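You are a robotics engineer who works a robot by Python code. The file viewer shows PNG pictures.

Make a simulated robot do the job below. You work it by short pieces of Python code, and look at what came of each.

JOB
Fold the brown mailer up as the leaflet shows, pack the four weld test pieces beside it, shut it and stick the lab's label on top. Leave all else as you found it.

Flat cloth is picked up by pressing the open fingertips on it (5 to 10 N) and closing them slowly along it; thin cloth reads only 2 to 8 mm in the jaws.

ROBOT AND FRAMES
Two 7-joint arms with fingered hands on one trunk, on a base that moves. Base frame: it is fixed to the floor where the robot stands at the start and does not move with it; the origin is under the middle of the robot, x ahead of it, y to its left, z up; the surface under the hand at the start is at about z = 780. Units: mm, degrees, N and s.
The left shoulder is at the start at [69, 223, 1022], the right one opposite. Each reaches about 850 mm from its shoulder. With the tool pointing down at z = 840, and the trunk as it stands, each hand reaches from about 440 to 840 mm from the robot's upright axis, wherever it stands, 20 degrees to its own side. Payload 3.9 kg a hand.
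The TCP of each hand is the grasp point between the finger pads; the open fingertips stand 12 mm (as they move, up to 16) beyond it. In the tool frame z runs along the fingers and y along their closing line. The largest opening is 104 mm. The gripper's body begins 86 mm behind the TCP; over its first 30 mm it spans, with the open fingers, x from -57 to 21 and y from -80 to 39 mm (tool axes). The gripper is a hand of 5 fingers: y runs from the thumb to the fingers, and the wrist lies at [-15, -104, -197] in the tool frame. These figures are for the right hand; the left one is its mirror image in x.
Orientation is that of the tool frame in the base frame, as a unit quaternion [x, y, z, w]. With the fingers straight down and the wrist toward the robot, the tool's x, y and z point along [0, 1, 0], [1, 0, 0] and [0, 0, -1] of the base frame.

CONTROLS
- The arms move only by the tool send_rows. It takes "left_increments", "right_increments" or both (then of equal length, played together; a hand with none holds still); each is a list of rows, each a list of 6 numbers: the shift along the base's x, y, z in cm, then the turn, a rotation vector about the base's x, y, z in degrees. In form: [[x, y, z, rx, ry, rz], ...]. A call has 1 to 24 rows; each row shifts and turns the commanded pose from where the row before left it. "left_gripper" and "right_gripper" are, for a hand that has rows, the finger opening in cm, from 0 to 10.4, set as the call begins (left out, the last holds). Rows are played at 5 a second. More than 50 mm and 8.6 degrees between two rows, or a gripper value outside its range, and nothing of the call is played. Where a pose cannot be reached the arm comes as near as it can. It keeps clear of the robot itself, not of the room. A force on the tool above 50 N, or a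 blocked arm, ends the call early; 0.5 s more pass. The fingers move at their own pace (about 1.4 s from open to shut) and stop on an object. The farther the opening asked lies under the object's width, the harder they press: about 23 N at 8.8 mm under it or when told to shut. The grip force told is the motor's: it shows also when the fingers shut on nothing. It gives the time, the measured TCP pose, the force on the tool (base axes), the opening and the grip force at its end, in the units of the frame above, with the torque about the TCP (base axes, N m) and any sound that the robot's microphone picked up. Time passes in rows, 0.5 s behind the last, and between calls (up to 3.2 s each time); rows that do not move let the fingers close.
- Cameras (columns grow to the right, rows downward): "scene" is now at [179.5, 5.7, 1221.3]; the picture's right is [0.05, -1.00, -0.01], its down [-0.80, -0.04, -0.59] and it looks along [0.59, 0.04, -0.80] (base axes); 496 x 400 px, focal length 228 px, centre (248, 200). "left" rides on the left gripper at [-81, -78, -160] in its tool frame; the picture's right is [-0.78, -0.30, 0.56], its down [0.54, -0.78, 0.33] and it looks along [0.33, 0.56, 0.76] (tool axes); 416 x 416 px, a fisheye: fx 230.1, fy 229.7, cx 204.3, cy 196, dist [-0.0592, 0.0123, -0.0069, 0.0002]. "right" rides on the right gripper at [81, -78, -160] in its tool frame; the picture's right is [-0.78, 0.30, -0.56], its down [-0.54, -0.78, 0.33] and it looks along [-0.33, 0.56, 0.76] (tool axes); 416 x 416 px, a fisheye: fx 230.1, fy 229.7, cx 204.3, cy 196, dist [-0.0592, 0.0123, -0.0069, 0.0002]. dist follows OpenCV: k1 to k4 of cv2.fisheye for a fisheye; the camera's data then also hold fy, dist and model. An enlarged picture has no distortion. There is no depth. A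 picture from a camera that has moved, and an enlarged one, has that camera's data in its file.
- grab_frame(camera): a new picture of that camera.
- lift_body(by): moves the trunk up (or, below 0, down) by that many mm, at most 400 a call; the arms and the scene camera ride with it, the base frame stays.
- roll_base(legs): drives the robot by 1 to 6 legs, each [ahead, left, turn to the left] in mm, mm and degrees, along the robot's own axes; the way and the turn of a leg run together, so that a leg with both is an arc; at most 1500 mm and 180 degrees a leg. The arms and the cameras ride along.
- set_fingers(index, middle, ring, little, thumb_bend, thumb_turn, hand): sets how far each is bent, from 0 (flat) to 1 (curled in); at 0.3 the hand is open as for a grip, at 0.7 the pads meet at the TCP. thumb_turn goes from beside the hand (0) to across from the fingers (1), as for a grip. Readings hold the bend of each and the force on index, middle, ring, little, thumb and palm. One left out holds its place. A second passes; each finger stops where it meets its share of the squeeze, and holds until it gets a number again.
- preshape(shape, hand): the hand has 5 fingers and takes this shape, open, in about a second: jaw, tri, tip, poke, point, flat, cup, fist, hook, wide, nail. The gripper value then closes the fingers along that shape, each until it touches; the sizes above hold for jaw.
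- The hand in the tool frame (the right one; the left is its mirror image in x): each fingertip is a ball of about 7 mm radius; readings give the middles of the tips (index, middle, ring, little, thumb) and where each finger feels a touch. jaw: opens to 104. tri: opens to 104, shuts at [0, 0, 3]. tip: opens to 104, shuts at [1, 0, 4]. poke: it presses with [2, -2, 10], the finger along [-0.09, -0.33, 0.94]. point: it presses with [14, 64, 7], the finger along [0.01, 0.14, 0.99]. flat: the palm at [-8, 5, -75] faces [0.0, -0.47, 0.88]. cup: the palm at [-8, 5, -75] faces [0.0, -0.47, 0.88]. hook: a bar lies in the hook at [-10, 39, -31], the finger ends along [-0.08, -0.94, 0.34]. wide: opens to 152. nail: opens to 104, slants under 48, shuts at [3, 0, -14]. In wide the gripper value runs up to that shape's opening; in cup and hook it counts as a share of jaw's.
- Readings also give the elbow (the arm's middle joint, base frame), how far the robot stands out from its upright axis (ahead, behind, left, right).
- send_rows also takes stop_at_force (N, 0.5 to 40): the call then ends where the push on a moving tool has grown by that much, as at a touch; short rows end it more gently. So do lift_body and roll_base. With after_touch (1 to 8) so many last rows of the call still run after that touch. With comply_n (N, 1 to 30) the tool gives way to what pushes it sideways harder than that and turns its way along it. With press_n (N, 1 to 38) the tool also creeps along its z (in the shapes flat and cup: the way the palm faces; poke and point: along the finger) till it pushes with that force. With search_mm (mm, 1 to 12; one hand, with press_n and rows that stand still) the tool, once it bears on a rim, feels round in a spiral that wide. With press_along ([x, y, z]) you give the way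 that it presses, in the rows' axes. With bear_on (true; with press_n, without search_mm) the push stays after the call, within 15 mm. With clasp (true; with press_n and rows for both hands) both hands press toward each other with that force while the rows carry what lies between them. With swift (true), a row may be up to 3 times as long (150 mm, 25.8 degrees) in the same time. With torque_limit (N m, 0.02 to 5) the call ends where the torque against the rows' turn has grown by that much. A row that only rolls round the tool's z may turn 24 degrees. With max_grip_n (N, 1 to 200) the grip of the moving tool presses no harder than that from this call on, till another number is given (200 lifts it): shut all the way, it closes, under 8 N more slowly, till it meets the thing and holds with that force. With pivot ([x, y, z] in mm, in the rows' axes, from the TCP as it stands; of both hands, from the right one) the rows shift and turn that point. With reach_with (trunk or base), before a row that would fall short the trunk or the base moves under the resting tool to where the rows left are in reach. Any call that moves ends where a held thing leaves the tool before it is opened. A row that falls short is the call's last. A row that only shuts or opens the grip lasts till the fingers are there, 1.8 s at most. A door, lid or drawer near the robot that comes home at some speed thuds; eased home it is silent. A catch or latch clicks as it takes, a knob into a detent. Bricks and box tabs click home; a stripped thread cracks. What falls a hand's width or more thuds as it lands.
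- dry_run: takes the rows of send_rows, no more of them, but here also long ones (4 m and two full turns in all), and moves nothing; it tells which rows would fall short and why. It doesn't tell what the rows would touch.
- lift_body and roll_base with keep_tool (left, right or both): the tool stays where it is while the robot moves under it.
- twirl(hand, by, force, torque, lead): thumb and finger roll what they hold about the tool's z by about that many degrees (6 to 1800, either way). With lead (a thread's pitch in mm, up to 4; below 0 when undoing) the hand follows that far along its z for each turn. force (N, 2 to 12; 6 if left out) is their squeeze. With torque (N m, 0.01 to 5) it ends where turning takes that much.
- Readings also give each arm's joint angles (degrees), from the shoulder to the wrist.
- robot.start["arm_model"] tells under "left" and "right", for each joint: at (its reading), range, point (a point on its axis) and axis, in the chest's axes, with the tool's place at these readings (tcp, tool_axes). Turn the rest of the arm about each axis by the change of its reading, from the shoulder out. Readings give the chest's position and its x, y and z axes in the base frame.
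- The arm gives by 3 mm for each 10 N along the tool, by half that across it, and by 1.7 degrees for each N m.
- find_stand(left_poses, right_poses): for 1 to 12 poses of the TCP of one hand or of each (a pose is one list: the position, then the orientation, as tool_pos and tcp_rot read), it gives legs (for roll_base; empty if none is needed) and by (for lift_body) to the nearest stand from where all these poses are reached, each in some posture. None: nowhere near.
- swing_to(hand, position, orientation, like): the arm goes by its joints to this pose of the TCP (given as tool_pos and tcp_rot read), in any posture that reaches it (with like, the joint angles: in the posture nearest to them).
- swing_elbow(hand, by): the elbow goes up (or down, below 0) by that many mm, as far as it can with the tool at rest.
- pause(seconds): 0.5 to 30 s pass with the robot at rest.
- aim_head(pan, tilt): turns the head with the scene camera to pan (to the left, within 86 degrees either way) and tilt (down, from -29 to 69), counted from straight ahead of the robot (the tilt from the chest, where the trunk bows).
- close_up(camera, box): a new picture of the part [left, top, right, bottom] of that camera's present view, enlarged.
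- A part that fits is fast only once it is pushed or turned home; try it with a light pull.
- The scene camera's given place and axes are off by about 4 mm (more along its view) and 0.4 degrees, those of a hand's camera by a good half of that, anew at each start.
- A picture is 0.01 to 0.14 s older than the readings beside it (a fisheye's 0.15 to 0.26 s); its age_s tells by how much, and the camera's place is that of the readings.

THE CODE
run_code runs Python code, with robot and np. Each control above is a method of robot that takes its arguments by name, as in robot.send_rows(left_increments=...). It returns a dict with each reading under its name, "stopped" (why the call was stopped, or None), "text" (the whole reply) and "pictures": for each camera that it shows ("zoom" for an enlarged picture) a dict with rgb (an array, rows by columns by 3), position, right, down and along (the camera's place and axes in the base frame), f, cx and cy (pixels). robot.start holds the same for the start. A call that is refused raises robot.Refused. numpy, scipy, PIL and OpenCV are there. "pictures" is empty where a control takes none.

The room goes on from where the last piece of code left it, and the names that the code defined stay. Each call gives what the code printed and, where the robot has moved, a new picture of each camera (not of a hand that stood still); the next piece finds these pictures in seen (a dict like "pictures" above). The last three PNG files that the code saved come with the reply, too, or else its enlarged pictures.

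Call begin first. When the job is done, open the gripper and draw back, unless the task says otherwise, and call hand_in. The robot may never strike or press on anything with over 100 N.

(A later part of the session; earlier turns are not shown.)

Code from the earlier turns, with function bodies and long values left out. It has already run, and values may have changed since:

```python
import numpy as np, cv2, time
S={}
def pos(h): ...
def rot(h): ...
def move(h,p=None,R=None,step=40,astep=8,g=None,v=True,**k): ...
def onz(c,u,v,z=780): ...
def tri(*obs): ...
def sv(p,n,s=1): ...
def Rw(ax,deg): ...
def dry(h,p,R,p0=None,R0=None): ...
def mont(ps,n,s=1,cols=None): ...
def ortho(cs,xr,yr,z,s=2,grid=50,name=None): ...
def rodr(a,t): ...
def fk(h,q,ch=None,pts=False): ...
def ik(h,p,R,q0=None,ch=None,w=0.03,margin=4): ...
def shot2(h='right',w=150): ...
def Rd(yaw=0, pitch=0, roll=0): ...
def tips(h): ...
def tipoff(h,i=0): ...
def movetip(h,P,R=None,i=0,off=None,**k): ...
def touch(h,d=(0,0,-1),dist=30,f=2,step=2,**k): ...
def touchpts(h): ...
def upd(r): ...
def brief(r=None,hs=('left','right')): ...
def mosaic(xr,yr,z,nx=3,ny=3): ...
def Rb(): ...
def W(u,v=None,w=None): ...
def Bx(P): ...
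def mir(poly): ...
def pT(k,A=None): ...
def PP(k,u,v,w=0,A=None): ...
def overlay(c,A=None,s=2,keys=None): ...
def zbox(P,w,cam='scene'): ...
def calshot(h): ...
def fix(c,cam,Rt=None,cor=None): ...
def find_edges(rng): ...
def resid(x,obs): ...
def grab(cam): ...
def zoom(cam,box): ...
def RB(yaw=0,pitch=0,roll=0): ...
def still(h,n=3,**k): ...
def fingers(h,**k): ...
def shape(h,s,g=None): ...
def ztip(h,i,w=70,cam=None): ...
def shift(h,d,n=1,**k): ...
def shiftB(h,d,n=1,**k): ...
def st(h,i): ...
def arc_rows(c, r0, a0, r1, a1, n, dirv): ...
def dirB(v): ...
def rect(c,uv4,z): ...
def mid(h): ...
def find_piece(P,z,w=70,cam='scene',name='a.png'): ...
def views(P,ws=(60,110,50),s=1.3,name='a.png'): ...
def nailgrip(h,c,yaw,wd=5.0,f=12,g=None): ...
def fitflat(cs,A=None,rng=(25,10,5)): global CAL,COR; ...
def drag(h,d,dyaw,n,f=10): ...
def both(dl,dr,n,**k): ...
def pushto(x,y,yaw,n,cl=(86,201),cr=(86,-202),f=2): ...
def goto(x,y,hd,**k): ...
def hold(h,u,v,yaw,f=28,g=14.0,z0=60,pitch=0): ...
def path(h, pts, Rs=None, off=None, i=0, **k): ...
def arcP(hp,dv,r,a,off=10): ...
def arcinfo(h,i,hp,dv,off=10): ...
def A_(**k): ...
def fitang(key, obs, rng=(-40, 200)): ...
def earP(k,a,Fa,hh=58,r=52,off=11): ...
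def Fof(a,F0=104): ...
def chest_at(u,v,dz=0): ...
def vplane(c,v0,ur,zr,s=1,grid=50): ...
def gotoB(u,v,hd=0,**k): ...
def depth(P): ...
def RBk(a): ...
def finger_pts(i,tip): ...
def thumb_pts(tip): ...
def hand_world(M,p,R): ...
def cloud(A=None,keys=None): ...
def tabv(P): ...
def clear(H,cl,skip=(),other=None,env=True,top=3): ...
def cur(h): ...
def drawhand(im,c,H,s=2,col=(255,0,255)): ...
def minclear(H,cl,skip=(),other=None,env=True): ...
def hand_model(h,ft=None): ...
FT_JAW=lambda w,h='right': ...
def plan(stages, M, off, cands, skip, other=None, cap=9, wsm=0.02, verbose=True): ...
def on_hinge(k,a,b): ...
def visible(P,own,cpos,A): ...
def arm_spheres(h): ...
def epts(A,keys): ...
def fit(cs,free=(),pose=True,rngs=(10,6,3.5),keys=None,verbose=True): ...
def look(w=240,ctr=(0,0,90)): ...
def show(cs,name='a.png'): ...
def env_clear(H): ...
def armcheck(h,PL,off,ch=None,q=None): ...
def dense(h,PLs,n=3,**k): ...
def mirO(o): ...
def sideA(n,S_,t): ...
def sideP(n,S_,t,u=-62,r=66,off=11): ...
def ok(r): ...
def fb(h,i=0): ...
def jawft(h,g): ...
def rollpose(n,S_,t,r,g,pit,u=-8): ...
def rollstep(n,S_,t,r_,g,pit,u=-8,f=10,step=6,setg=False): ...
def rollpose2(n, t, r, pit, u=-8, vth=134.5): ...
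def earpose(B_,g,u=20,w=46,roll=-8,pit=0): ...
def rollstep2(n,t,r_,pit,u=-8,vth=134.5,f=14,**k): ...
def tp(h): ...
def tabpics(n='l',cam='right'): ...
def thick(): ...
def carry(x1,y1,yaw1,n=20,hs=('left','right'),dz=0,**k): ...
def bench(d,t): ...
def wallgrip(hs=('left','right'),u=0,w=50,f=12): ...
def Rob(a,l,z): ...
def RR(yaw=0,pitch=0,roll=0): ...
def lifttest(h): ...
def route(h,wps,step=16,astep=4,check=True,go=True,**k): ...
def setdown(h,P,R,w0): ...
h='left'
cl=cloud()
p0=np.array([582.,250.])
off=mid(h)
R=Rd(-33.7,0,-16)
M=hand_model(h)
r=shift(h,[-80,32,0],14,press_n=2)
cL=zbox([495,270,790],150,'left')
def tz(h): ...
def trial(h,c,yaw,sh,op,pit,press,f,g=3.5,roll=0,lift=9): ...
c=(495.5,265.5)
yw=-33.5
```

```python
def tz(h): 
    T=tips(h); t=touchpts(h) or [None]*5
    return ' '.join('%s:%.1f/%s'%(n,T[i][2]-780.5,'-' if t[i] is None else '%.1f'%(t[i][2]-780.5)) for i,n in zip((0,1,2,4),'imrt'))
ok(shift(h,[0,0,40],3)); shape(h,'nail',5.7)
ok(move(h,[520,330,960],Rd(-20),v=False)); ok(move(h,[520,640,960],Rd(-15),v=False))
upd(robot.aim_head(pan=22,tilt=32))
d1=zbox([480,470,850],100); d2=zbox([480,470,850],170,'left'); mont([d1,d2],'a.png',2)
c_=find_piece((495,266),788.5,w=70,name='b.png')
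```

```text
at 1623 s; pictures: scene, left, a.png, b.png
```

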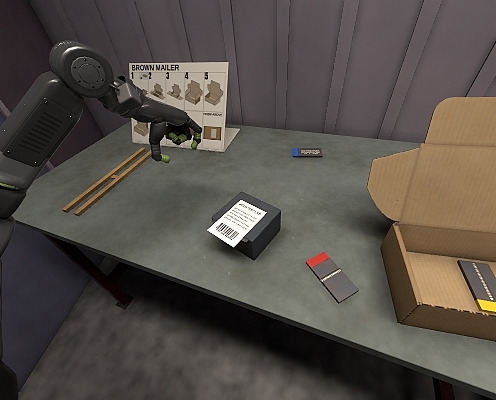

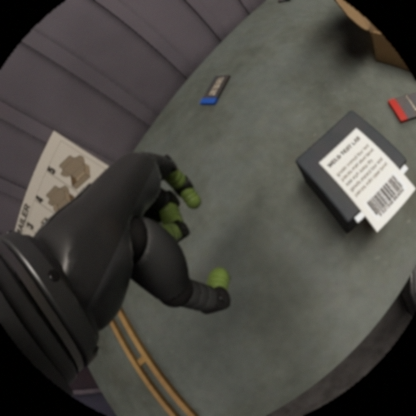

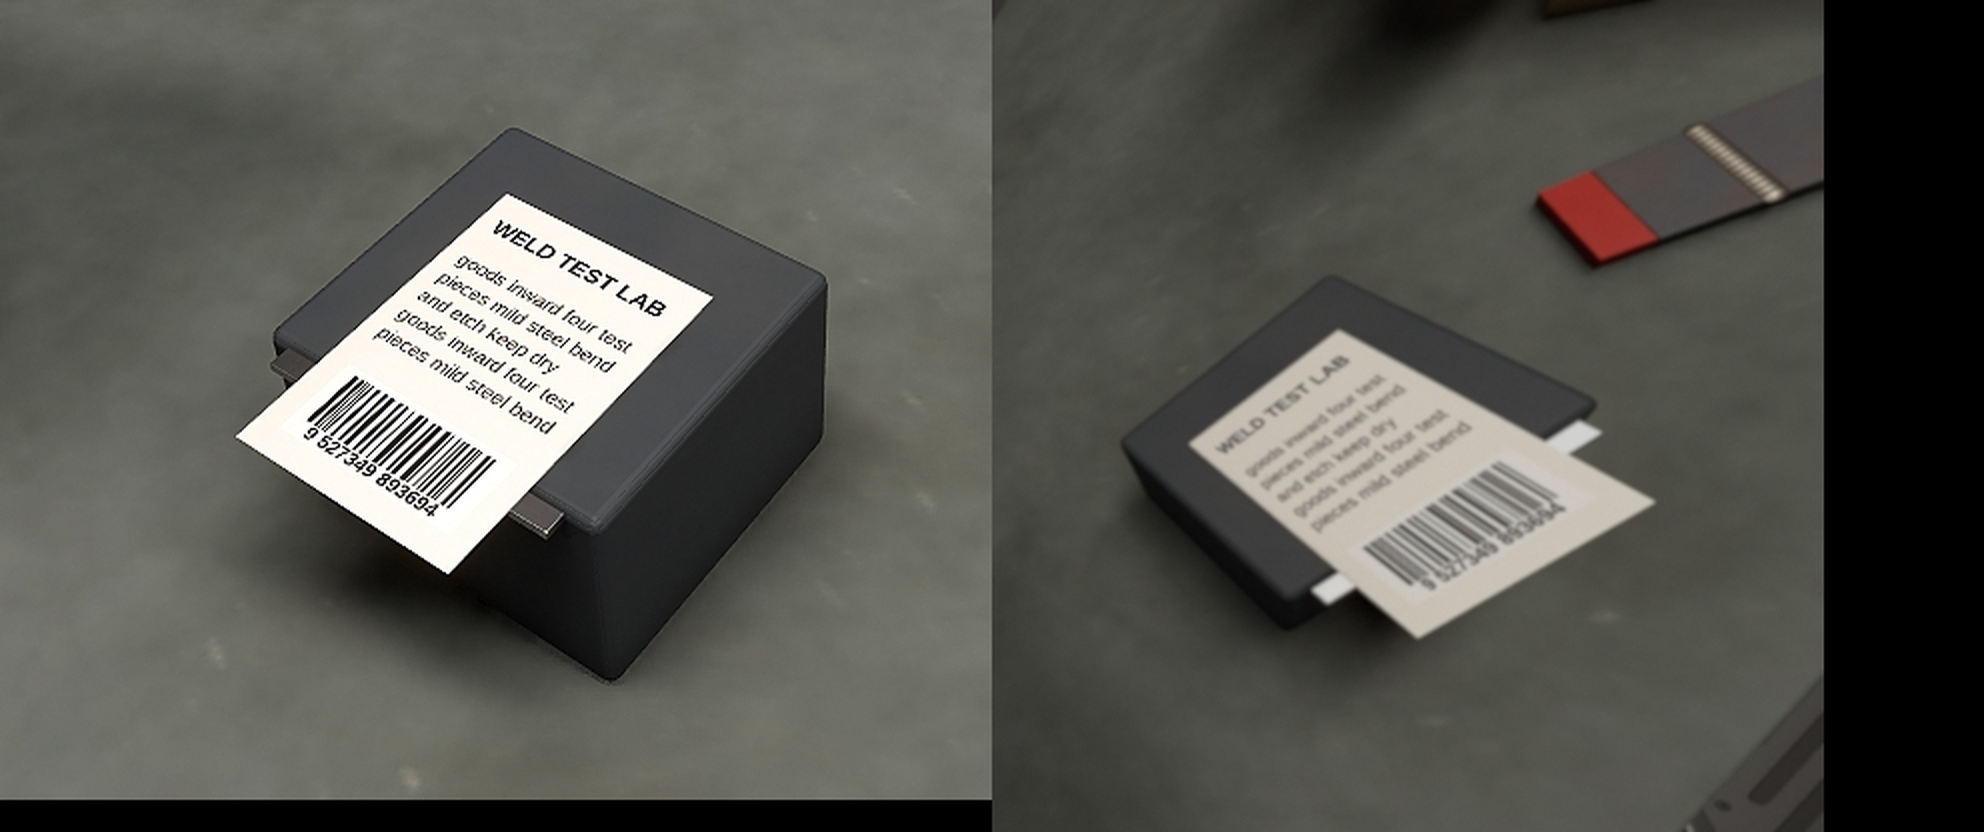

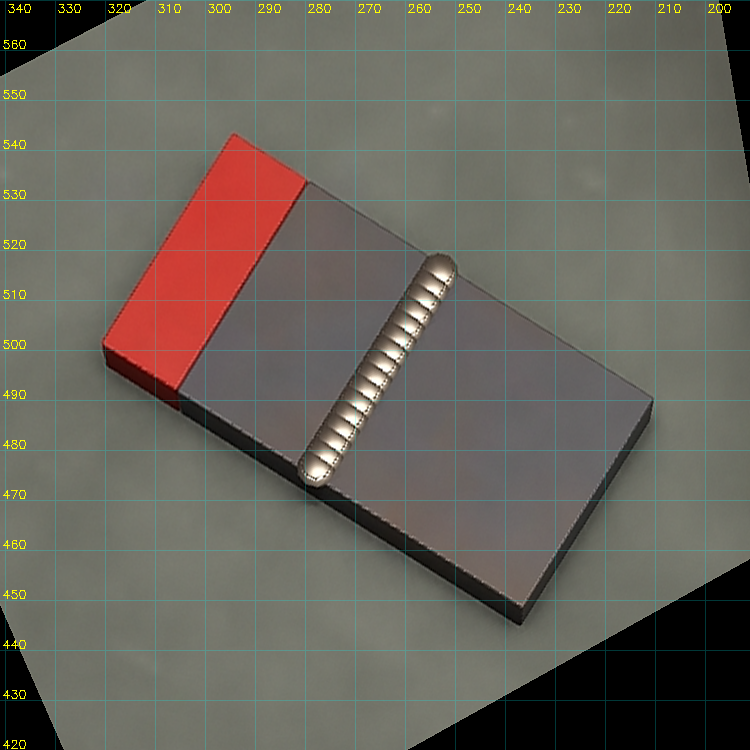

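```python
obs={'L_farleft':((507,194),(1188,443)),'L_farright':((713,297),(1339,329)),'L_nearright':((448,574),(1656,502)),'L_nearleft':((236,436),(1418,639)),
     'D_farleft':((512,126),(1120,441)),'D_farright':((828,277),(1332,273)),'D_nearright':((598,530),(1597,405)),'D_nearleft':((272,333),(1283,603))}
LB={}
for k,(a,b) in obs.items():
    o=tri((d1,a[0]/2,a[1]/2),(d2,(b[0]-992)/2,b[1]/2)); print(k,o); LB[k]=np.array(o[0] if isinstance(o,tuple) else o)
print(onz(d1,610/2,682/2,780.5),onz(d1,823/2,437/2,780.5))
```

```text
L_farleft (array([547.2, 508.1, 854.9]), [0.0, 0.0])
L_farright (array([536.2, 432.3, 855.7]), [0.1, 0.1])
L_nearright (array([422.9, 447.7, 855.5]), [0.4, 0.4])
L_nearleft (array([433.1, 523.5, 855.4]), [0.6, 0.6])
D_farleft (array([575.9, 524.8, 852.9]), [0.4, 0.4])
D_farright (array([559.5, 407.9, 853.2]), [0.4, 0.4])
D_nearright (array([453.5, 422.9, 851.8]), [0.7, 0.7])
D_nearleft (array([470. , 540.8, 851.4]), [0.9, 0.9])
[453.87117841 423.89046232 780.5       ] [560.70222132 408.26285234 780.5       ]
at 1623 s; pictures: none, as the robot has not moved
```

```python
_env0=env_clear
def env_clear(H):
    d=_env0(H); Q=Rw([0,0,1],7.7).apply(H[:,:3]-[497,477,0]); lo=np.array([-73,-61,780]); hi=np.array([73,61,857])
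    d['disp']=np.linalg.norm(np.maximum(0,np.maximum(lo-Q,Q-hi)),axis=1)-H[:,3]
    return d
ok(move(h,[600,480,940],Rd(15),v=False))
x,y=bench(-230,520); goto(x,y,9.9); print(S['stands out'],S['chest position'],depth(S['chest position']))
c=(918.5,472); yw=23.7; print(ik(h,np.array([c[0],c[1],776.]),Rd(yw))); armcheck(h,[(np.array([c[0],c[1],776.]),Rd(yw),0)],np.zeros(3))
print(dry(h,np.array([c[0],c[1],776.]),Rd(yw))['text'][:500])
```

```text
base [163.0, 218.1, 9.9]
[658.0, 433.0, 494.0, 588.0] [194.2, 222.2, 1027.5] -195.73117055736046
(array([ 94.1,  -0.7, -69.9,  21.4,  45.4, -60. ,  40.7]), 0.2)
[ 94.  -1. -70.  21.  45. -60.  41.] 0.2 [516. 482. 982.] {'table': 146, 'neigh': 640, 'disp': 70}
every row is in reach
left fingertips at the last pose, as now bent (base frame): [[951.0, 488.0, 782.0], [911.0, 480.0, 822.0], [902.0, 494.0, 830.0], [896.0, 504.0, 837.0], [885.0, 460.0, 783.0]]
at 1626 s; pictures: scene, right, left
```

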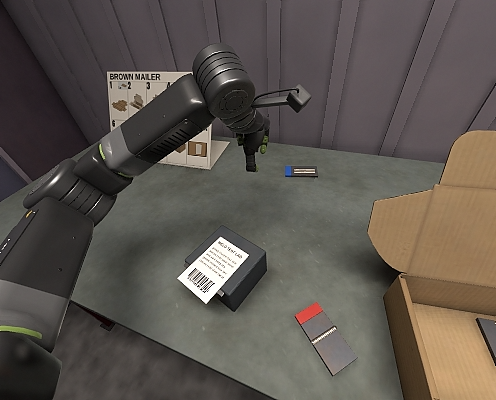

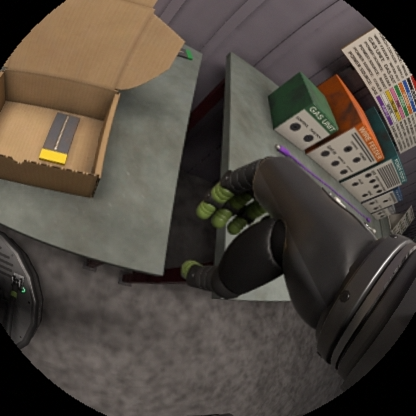

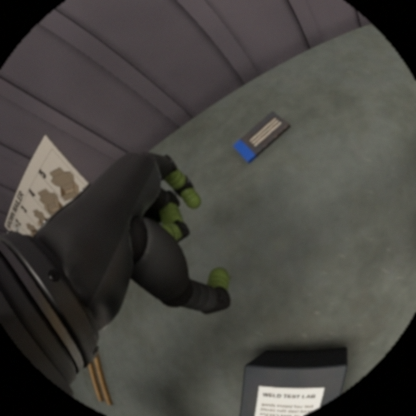

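```python
c=grab('scene'); sv(c,'a.png',2)
c2=grab('left'); sv(c2,'b.png',2)
brief()
```

```text
left pos [712.8 501.7 939.8] tip [747.9 511.3 946.2] F [0.4, -0.7, 0.7] gap 57.0 ff [0.0, 0.0, 0.0, 0.0, 0.1, 0.0] J [96, 39, -60, 101, 57, -98, 55] touch None
right pos [ 479.5 -202.   979.3] tip [ 506.8 -198.   975.5] F [0.5, 0.1, -0.3] gap 38.3 ff [0.1, 0.1, 0.1, 0.1, 0.0, 0.0] J [148, 117, -75, 133, 94, -113, 27] touch None
at 1626 s; pictures: a.png, b.png
```

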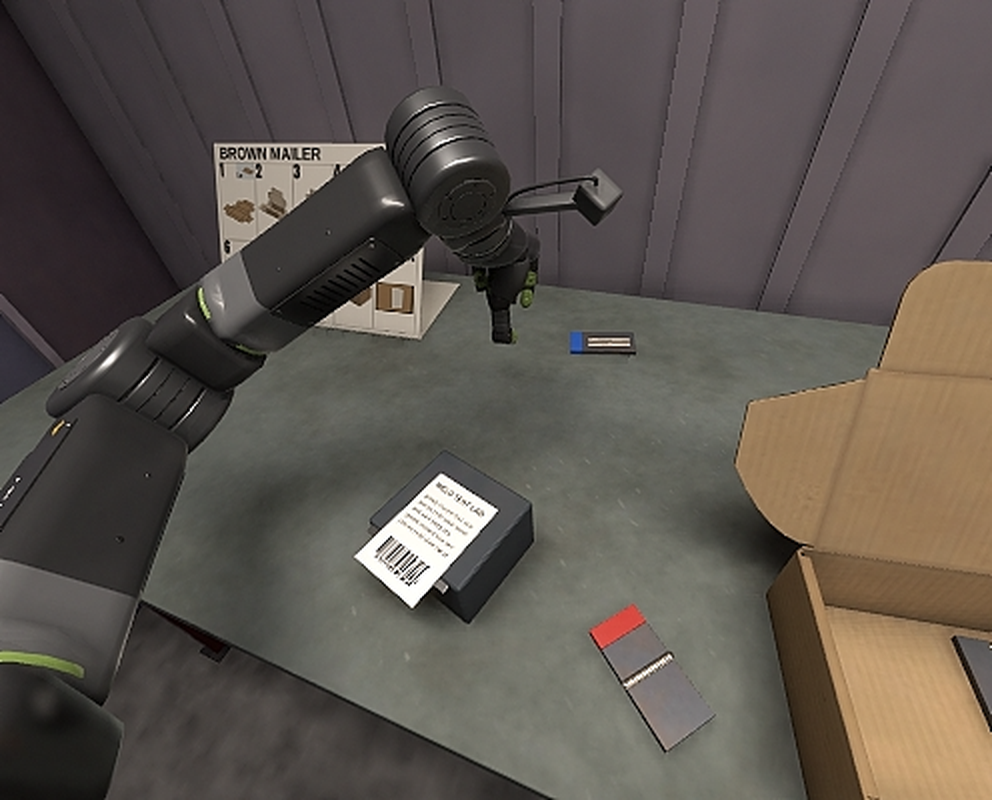

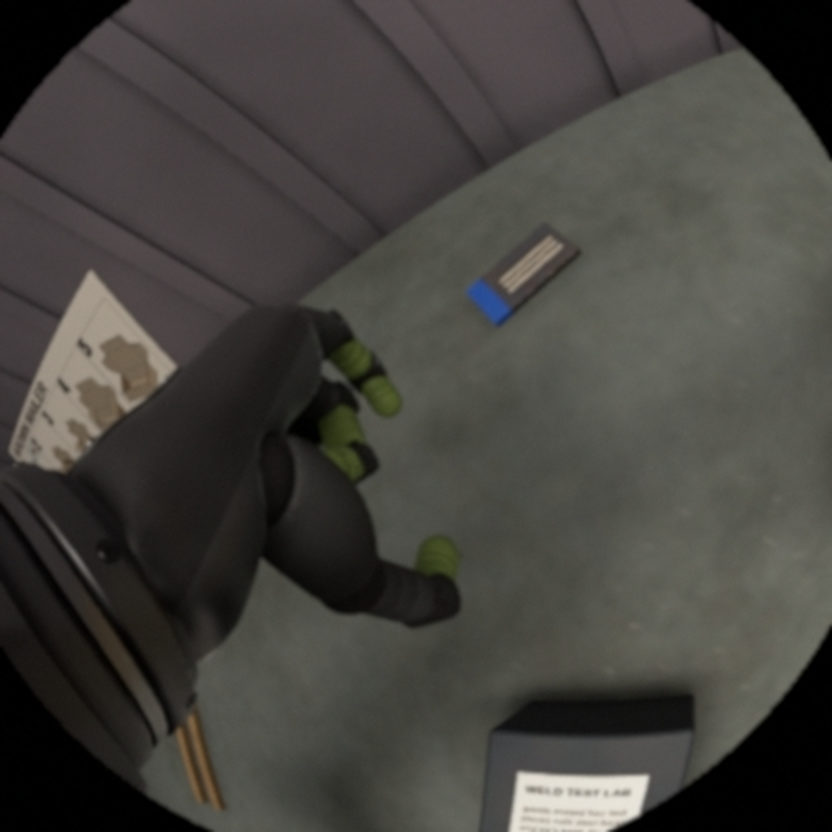

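```python
h='left'
r=ok(movetip(h,[918.5,472,850],Rd(23.7),off=mid(h),step=25,v=False)); brief(r,(h,))
ca=zbox([918.5,472,788.5],70,'left'); cb=zbox([918.5,472,788.5],50,'scene')
oa=ortho(ca,(843,993),(397,547),788.5,5,10); ob=ortho(cb,(843,993),(397,547),788.5,5,10)
mont([oa,ob],'a.png'); mont([ca,cb],'b.png')
```

```text
left pos [916.1 472.7 842.2] tip [949.4 487.3 848.6] F [-0.2, -0.4, -0.4] gap 57.0 ff [0.1, 0.0, 0.0, 0.0, 0.0, 0.0] J [98, 3, -66, 29, 44, -69, 41] touch None
at 1629 s; pictures: scene, left, a.png, b.png
```

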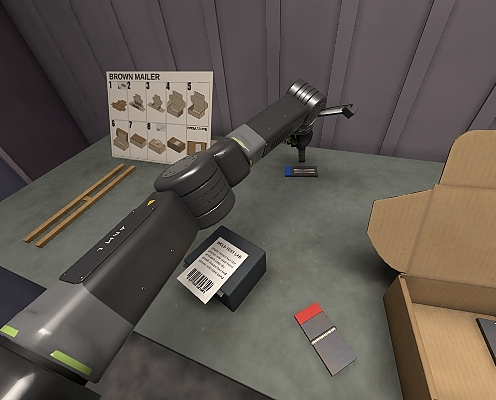

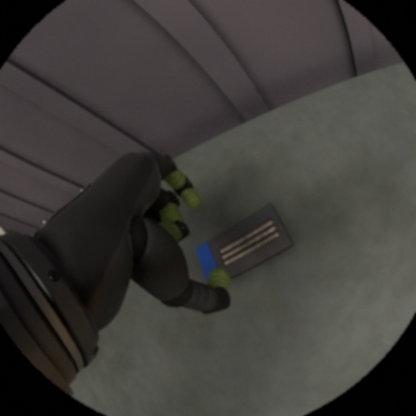

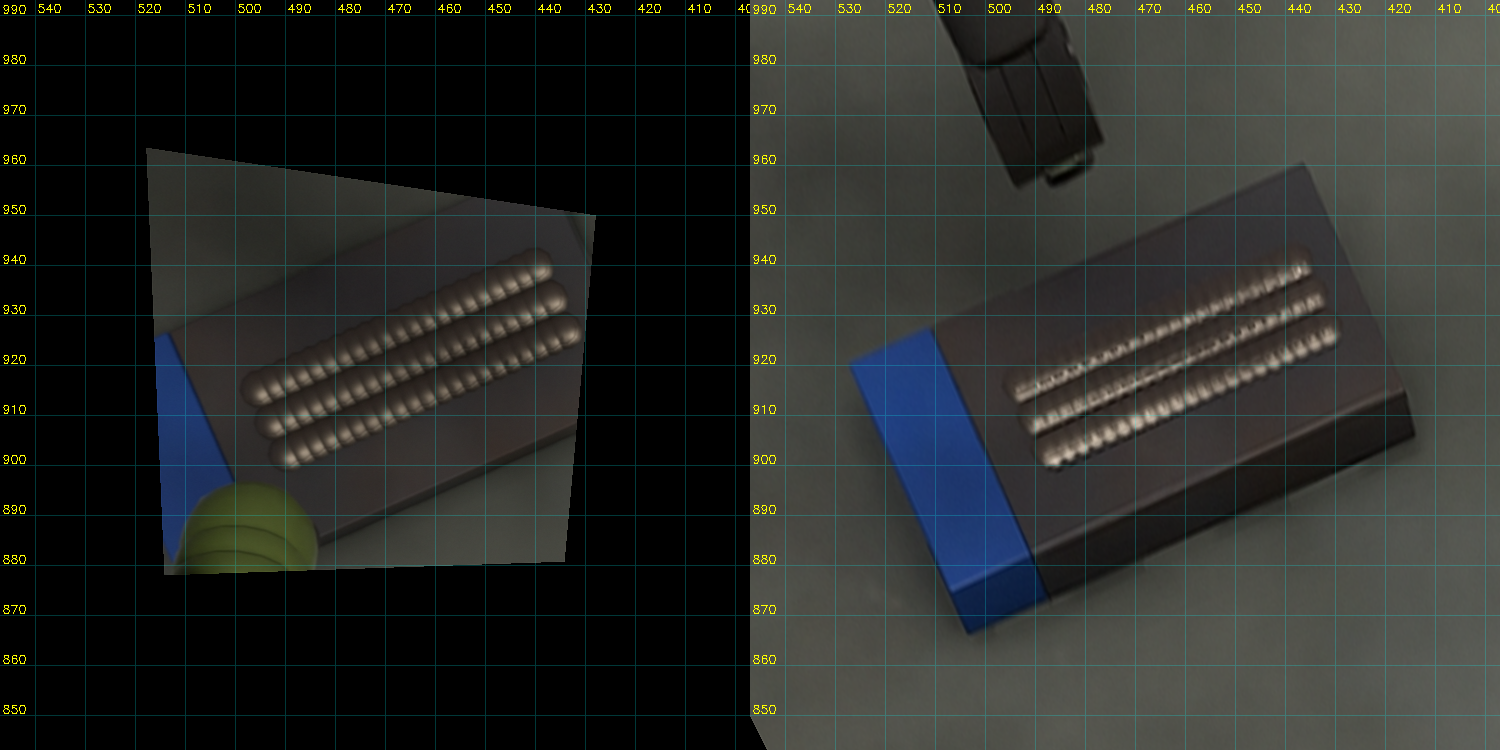

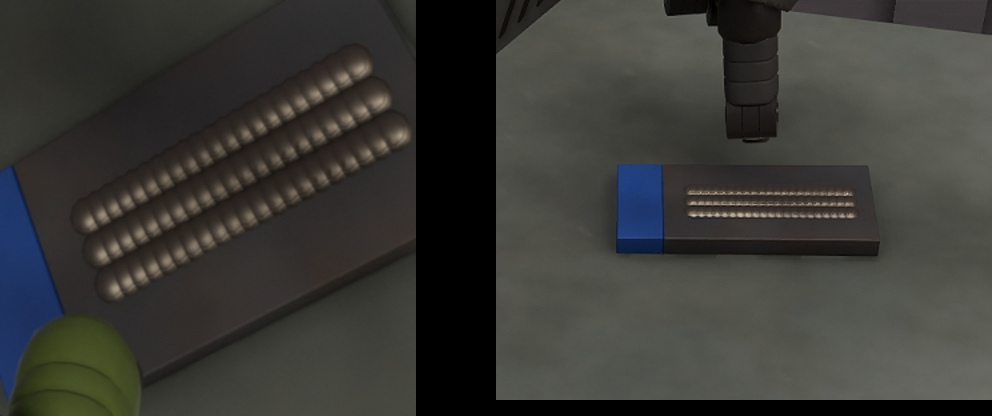

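```python
nailgrip(h,(917.7,471.4),23.8,f=20,g=3.0); lifttest(h); print(tz(h))
ca=zbox([918.5,472,795],140,'left'); cb=zbox([918.5,472,795],50,'scene'); mont([ca,cb],'a.png',2)
```

```text
left pos [919.8 471.3 774.8] tip [946.5 482.  787.5] F [0.5, 0.4, 5.9] gap 50.1 ff [19.1, 0.0, 0.1, 0.0, 19.8, 0.0] J [93, 1, -67, 25, 41, -62, 42] touch [array([943.8, 480.8, 786. ]), None, None, None, array([896.4, 461.8, 786.1])]
[[946.5 482.  787.5]
 [893.1 460.  787.5]]
lift [0.17, -0.04, 0.08] [15.6, 0.0, 0.1, 0.0, 15.4, 0.0] 50.5 [-0.01, -0.03, 0.01]
shake [-0.03, 0.06, -3.14] [15.4, 0.0, 0.0, 0.1, 15.2, 0.0] 50.5 [-0.01, 0.0, -0.02]
i:12.9/12.8 m:59.5/- r:66.5/- t:12.4/11.9
at 1646 s; pictures: scene, left, a.png
```

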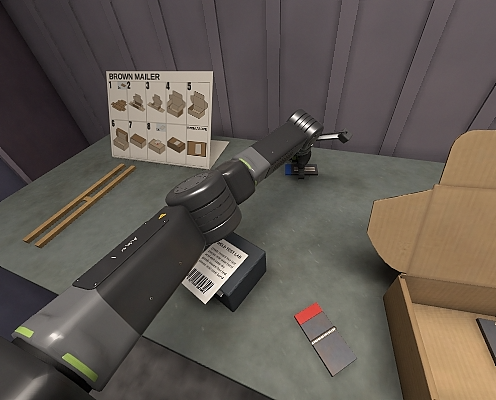

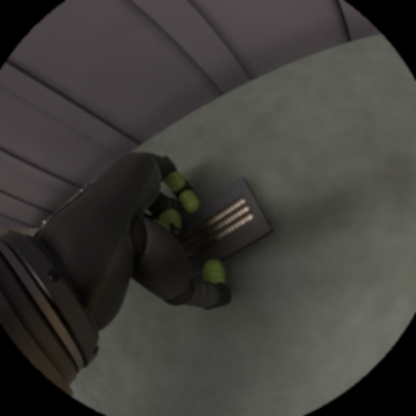

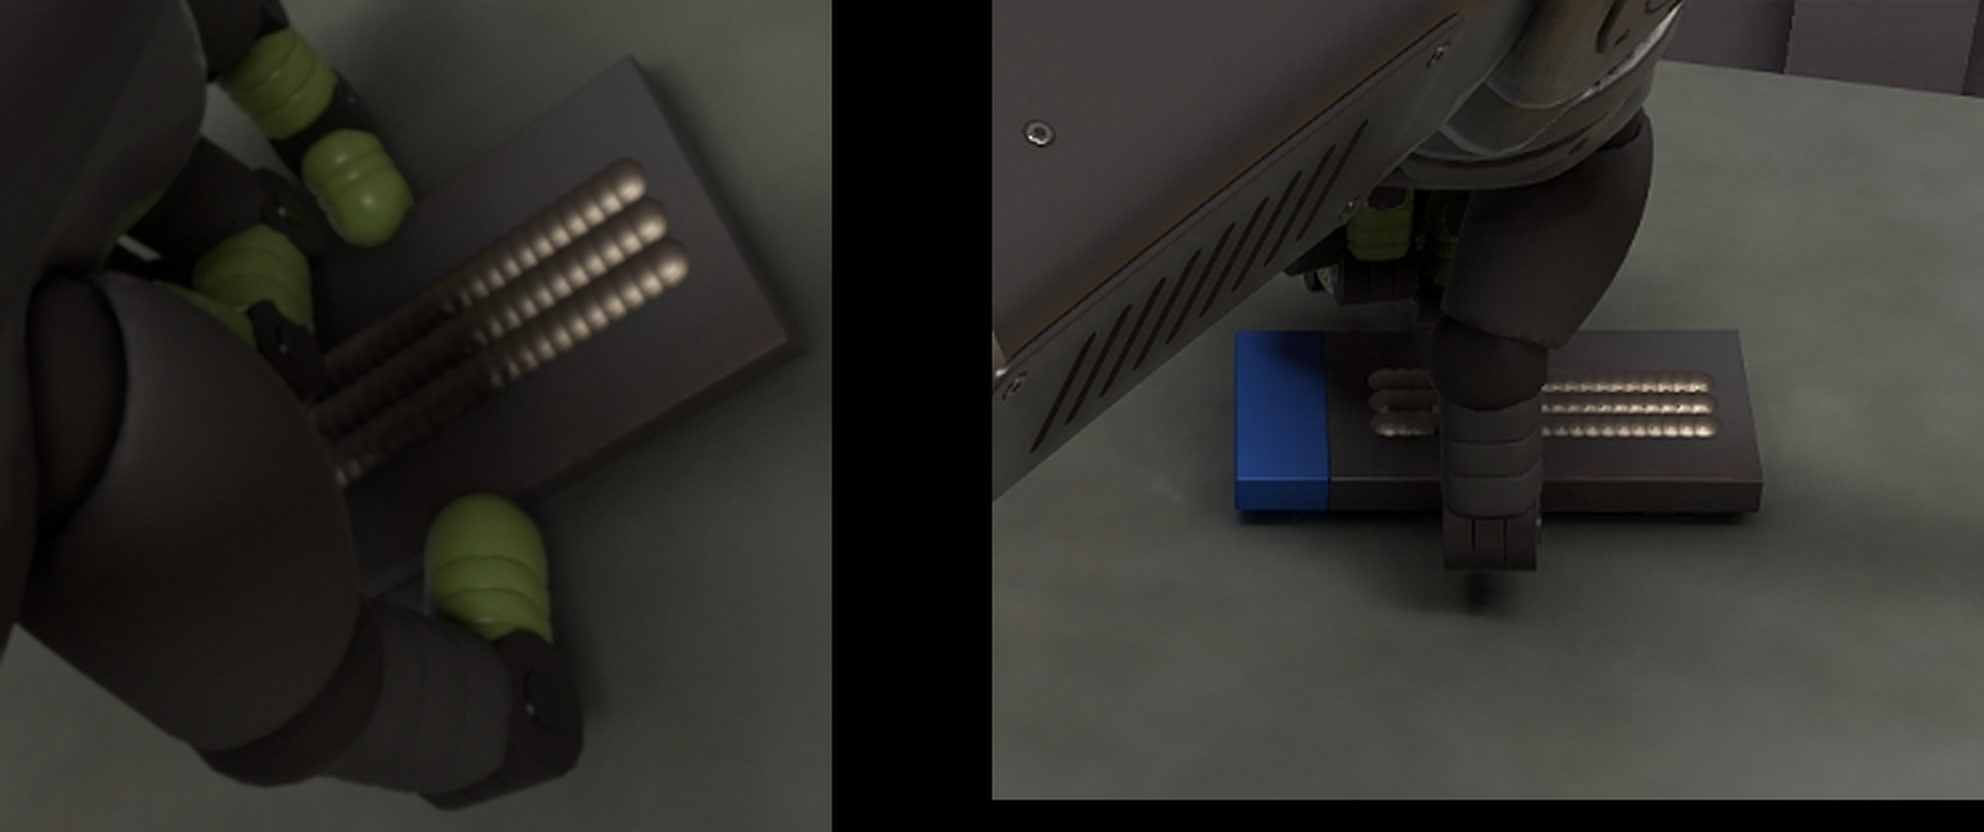

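```python
P=pos(h)+rot(h).apply(mid(h)); print(P)
route(h,[([775,520,P[2]+2],Rd(0))],step=12,astep=3)
r=touch(h,dist=16,f=3,step=1); print(tz(h),S[h+'_force'])
r=still(h,4,left_gripper=5.9,max_grip_n=200); brief(r,()); print(S[h+'_finger forces'])
r=shift(h,[0,0,24],6); r=shift(h,[0,0,95],5); brief(r,(h,))
route(h,[([600,380,930],Rd(-20)),([496,265.5,860],Rd(-32))],step=25,go=False)
```

```text
[918.83789144 471.41106967 793.1466772 ]
[775. 520. 795.] [('t3-table', 5.1), ('t3-table', 5.8), ('t3-table', 6.5)] [ 81.  39. -65.  87.  53. -69.  35.] 0.0
[14.3, 0.0, 0.1, 0.1, 14.9, 0.0] 50.6 [-1.0, 0.1, -2.7]
i:13.1/9.1 m:60.2/- r:66.9/- t:14.3/5.3 [0.4, -0.3, -1.7]
[2.2, 0.0, 0.0, 0.1, 0.1, 0.1]
left pos [775.3 520.6 900.6] tip [811.1 521.5 906.6] F [0.7, -0.3, 0.1] gap 58.6 ff [0.1, 0.1, 0.0, 0.0, 0.0, 0.1] J [94, 37, -62, 85, 61, -81, 32] touch None
[600 380 930] [('t3-disp', 67.1), ('t3-disp', 80.1), ('t2-disp', 114.1)] [ 94.  40. -60. 124.  70. -90.  48.] 0.0
[496. 266. 860.] [('t3-disp', 65.5), ('i3-table', 72.0), ('l1-disp', 86.1)] [ 88.  24. -70. 140.  58. -94.  65.] 1.5
at 1656 s; pictures: scene, left
```

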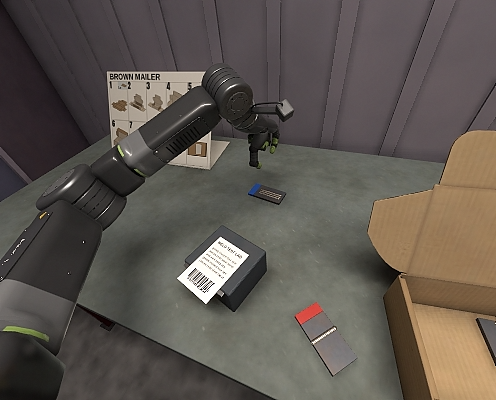

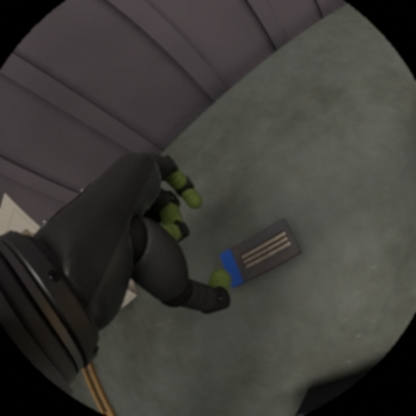

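```python
cb=zbox([775,520,788.5],60,'scene'); ob=ortho(cb,(700,850),(445,595),788.5,5,10)
route(h,[([600,380,930],Rd(-20)),([496,265.5,870],Rd(-32))],step=25,check=False)
ca=zbox([496,265.5,788.5],170,'left'); oa=ortho(ca,(421,571),(190,340),788.5,5,10)
mont([oa,ob],'a.png')
```

```text
[0.0, 0.1, 0.0, 0.0, 0.0, 0.1] 58.6 [-0.5, -0.1, 0.5]
at 1661 s; pictures: scene, left, a.png
```

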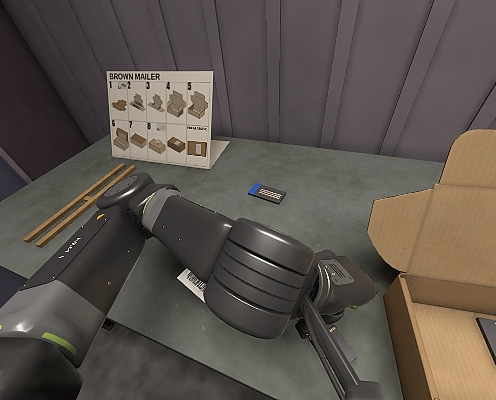

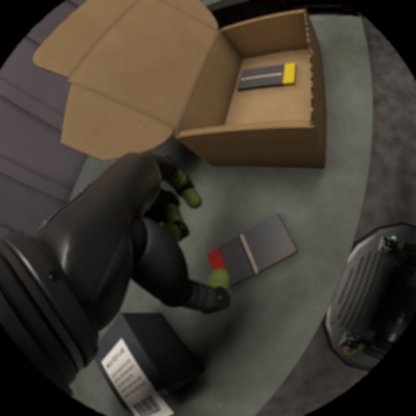

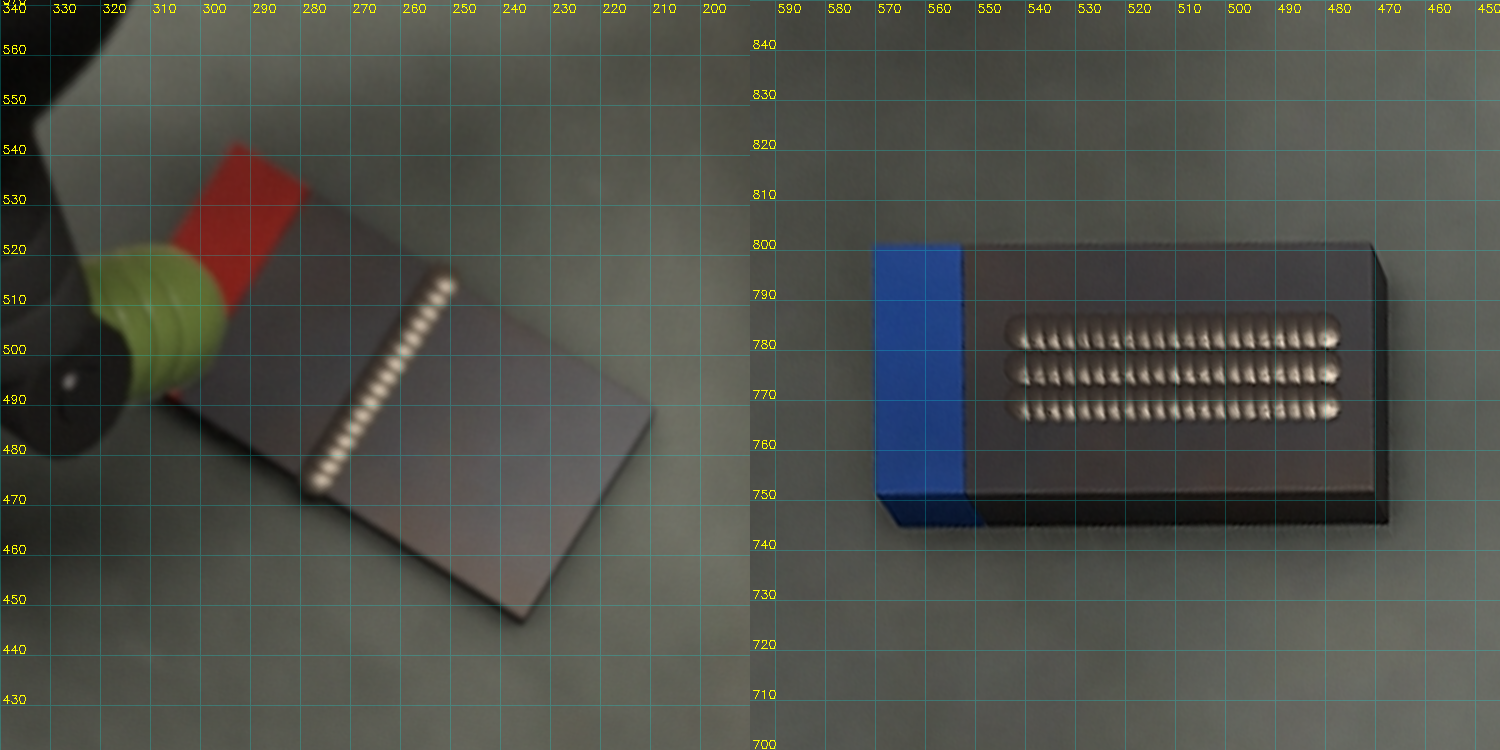

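```python
route(h,[([506.3,282.6,800],Rd(-32.3)),([600,340,796],Rd(-25)),([700,392,796],Rd(-12)),([776,425,796],Rd(0))],go=False)
nailgrip(h,(506.3,282.6),-32.3,f=20,g=3.0)
r=shift(h,[0,0,9],4); upd(robot.pause(seconds=1)); print(tz(h),S[h+'_mean force'],S[h+'_finger forces'],S[h+'_finger_gap'])
ca=zbox([496,265.5,790],150,'left'); sv(ca,'a.png',2)
```

```text
[506. 283. 800.] [('i3-table', 12.0), ('i3-table', 36.6), ('t3-table', 60.5)] [ 81.  31. -77. 140.  47. -87.  60.] 0.5
[600 340 796] [('i3-table', 8.0), ('i3-table', 9.3), ('i3-table', 10.6)] [ 81.  38. -74. 126.  51. -77.  49.] 0.0
[700 392 796] [('i3-table', 8.0), ('i3-table', 8.0), ('i3-table', 8.0)] [ 83.  36. -72. 106.  51. -74.  46.] 0.0
[776 425 796] [('i3-table', 8.0), ('i3-table', 8.0), ('i3-table', 8.0)] [ 86.  30. -72.  88.  49. -73.  47.] 0.0
left pos [506.  281.1 776.4] tip [530.  264.5 788.6] F [1.2, 0.0, 4.5] gap 50.6 ff [18.1, 0.0, 0.1, 0.0, 17.1, 0.0] J [78, 31, -80, 140, 42, -86, 60] touch [array([526.3, 267.1, 787.9]), None, None, None, array([484.8, 294.3, 787.9])]
[[530.  264.5 788.6]
 [480.  296.2 788.9]]
i:11.9/11.9 m:57.7/- r:64.8/- t:12.6/12.2 [-0.37, -0.39, -0.12] [14.9, 0.0, 0.0, 0.1, 14.9, 0.1] 50.6
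at 1673 s; pictures: scene, left, a.png
```

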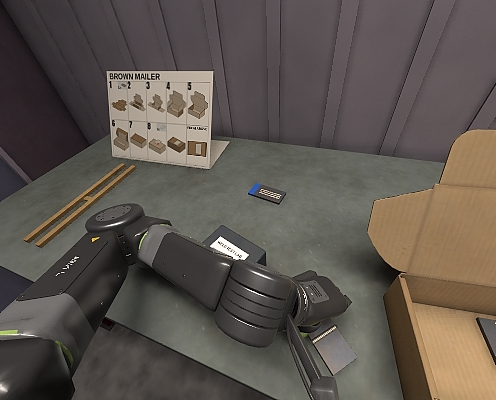

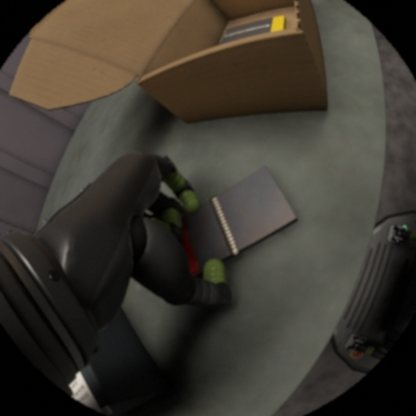

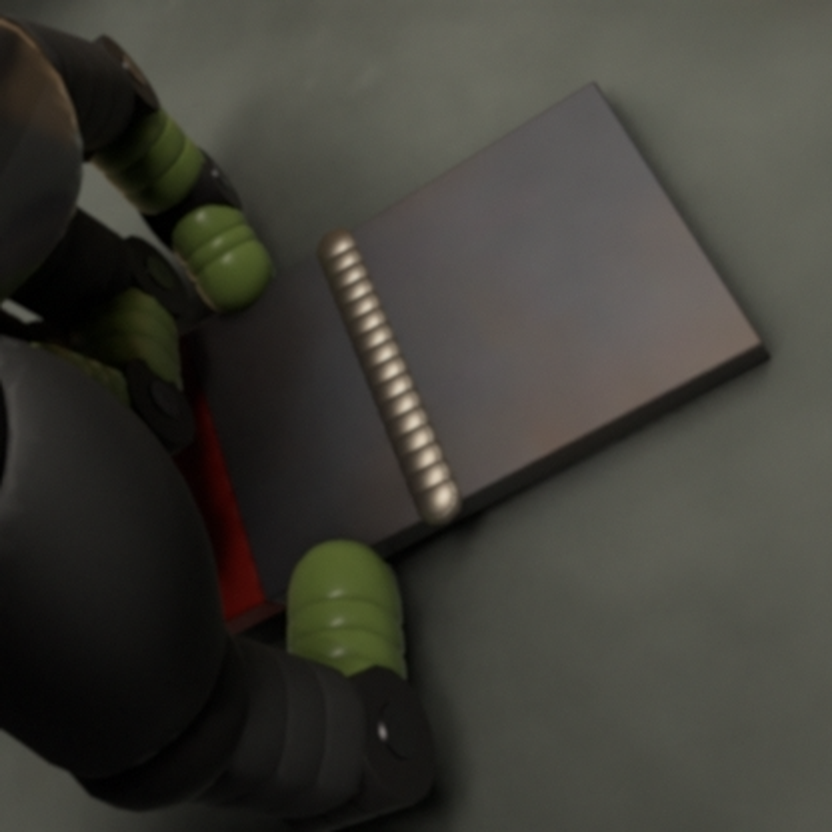

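```python
z=(pos(h)+rot(h).apply(mid(h)))[2]+1.5
route(h,[([600,340,z],Rd(-25)),([700,392,z],Rd(-12)),([776,425,z],Rd(0))],check=False,step=12,astep=3)
print(tz(h))
ca=zbox([776,430,790],200,'left'); cb=zbox([776,450,790],70,'scene'); mont([ca,cb],'a.png',2)
```

```text
[14.0, 0.0, 0.0, 0.0, 14.7, 0.0] 50.9 [-0.1, -0.2, -0.3]
i:13.4/12.1 m:59.1/- r:66.0/- t:14.1/5.4
at 1681 s; pictures: scene, left, a.png
```

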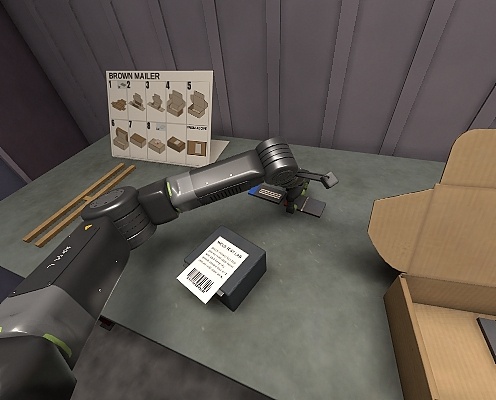

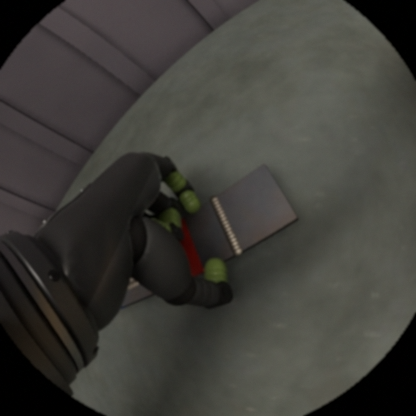

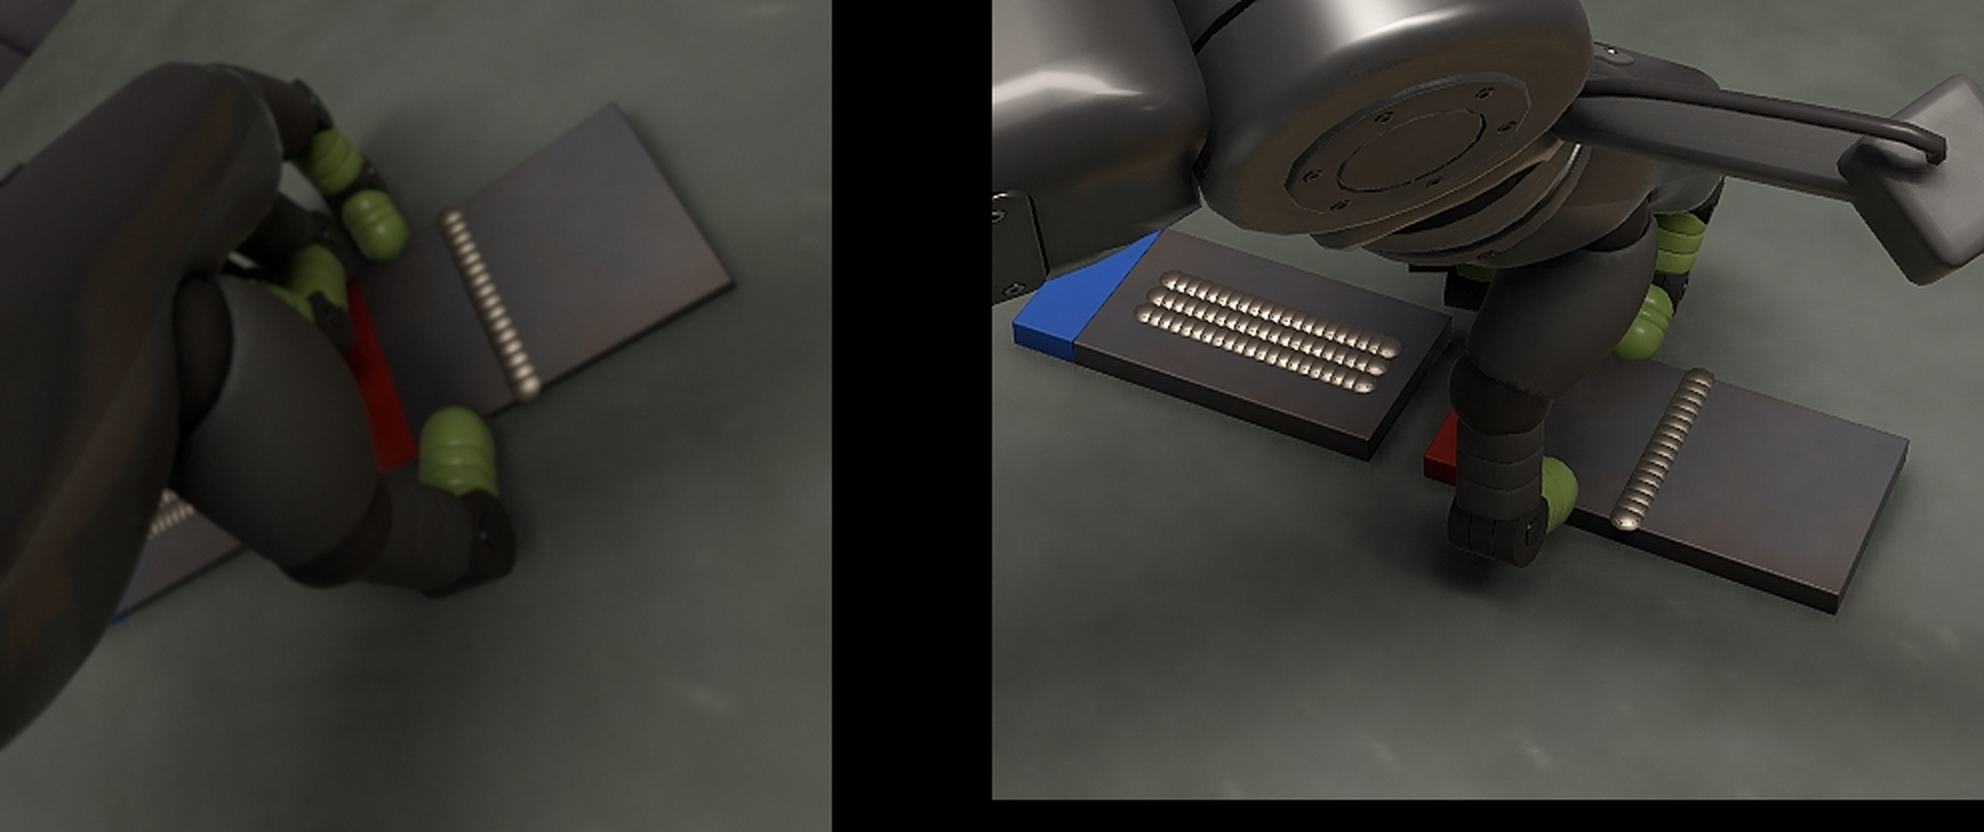

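```python
r=shift(h,[0,0,5],3); r=shift(h,[0,47,0],8,stop_at_force=3); brief(r,()); print(tz(h),S[h+'_force'],S[h+'_finger forces'])
c1=zbox([776,470,790],70,'scene')
r=shift(h,[0,0,-4],4); print(tz(h),S[h+'_force'],S[h+'_finger forces'])
c2=zbox([776,470,790],70,'scene'); mont([c1,c2],'a.png',2)
```

```text
| stopped in row 8 (left hand): the force on the tool changed by as much as was asked; the commanded pose now lies on the row's line, as far along as the tool got
i:20.5/17.8 m:66.5/- r:73.5/- t:22.3/14.6 [0.2, -0.4, 1.2] [15.0, 0.0, 0.1, 0.1, 15.2, 0.0]
i:17.4/16.2 m:64.3/- r:71.2/- t:20.6/13.0 [-0.2, 1.8, 5.5] [15.2, 0.1, 0.1, 0.1, 16.4, 0.0]
at 1685 s; pictures: scene, left, a.png
```

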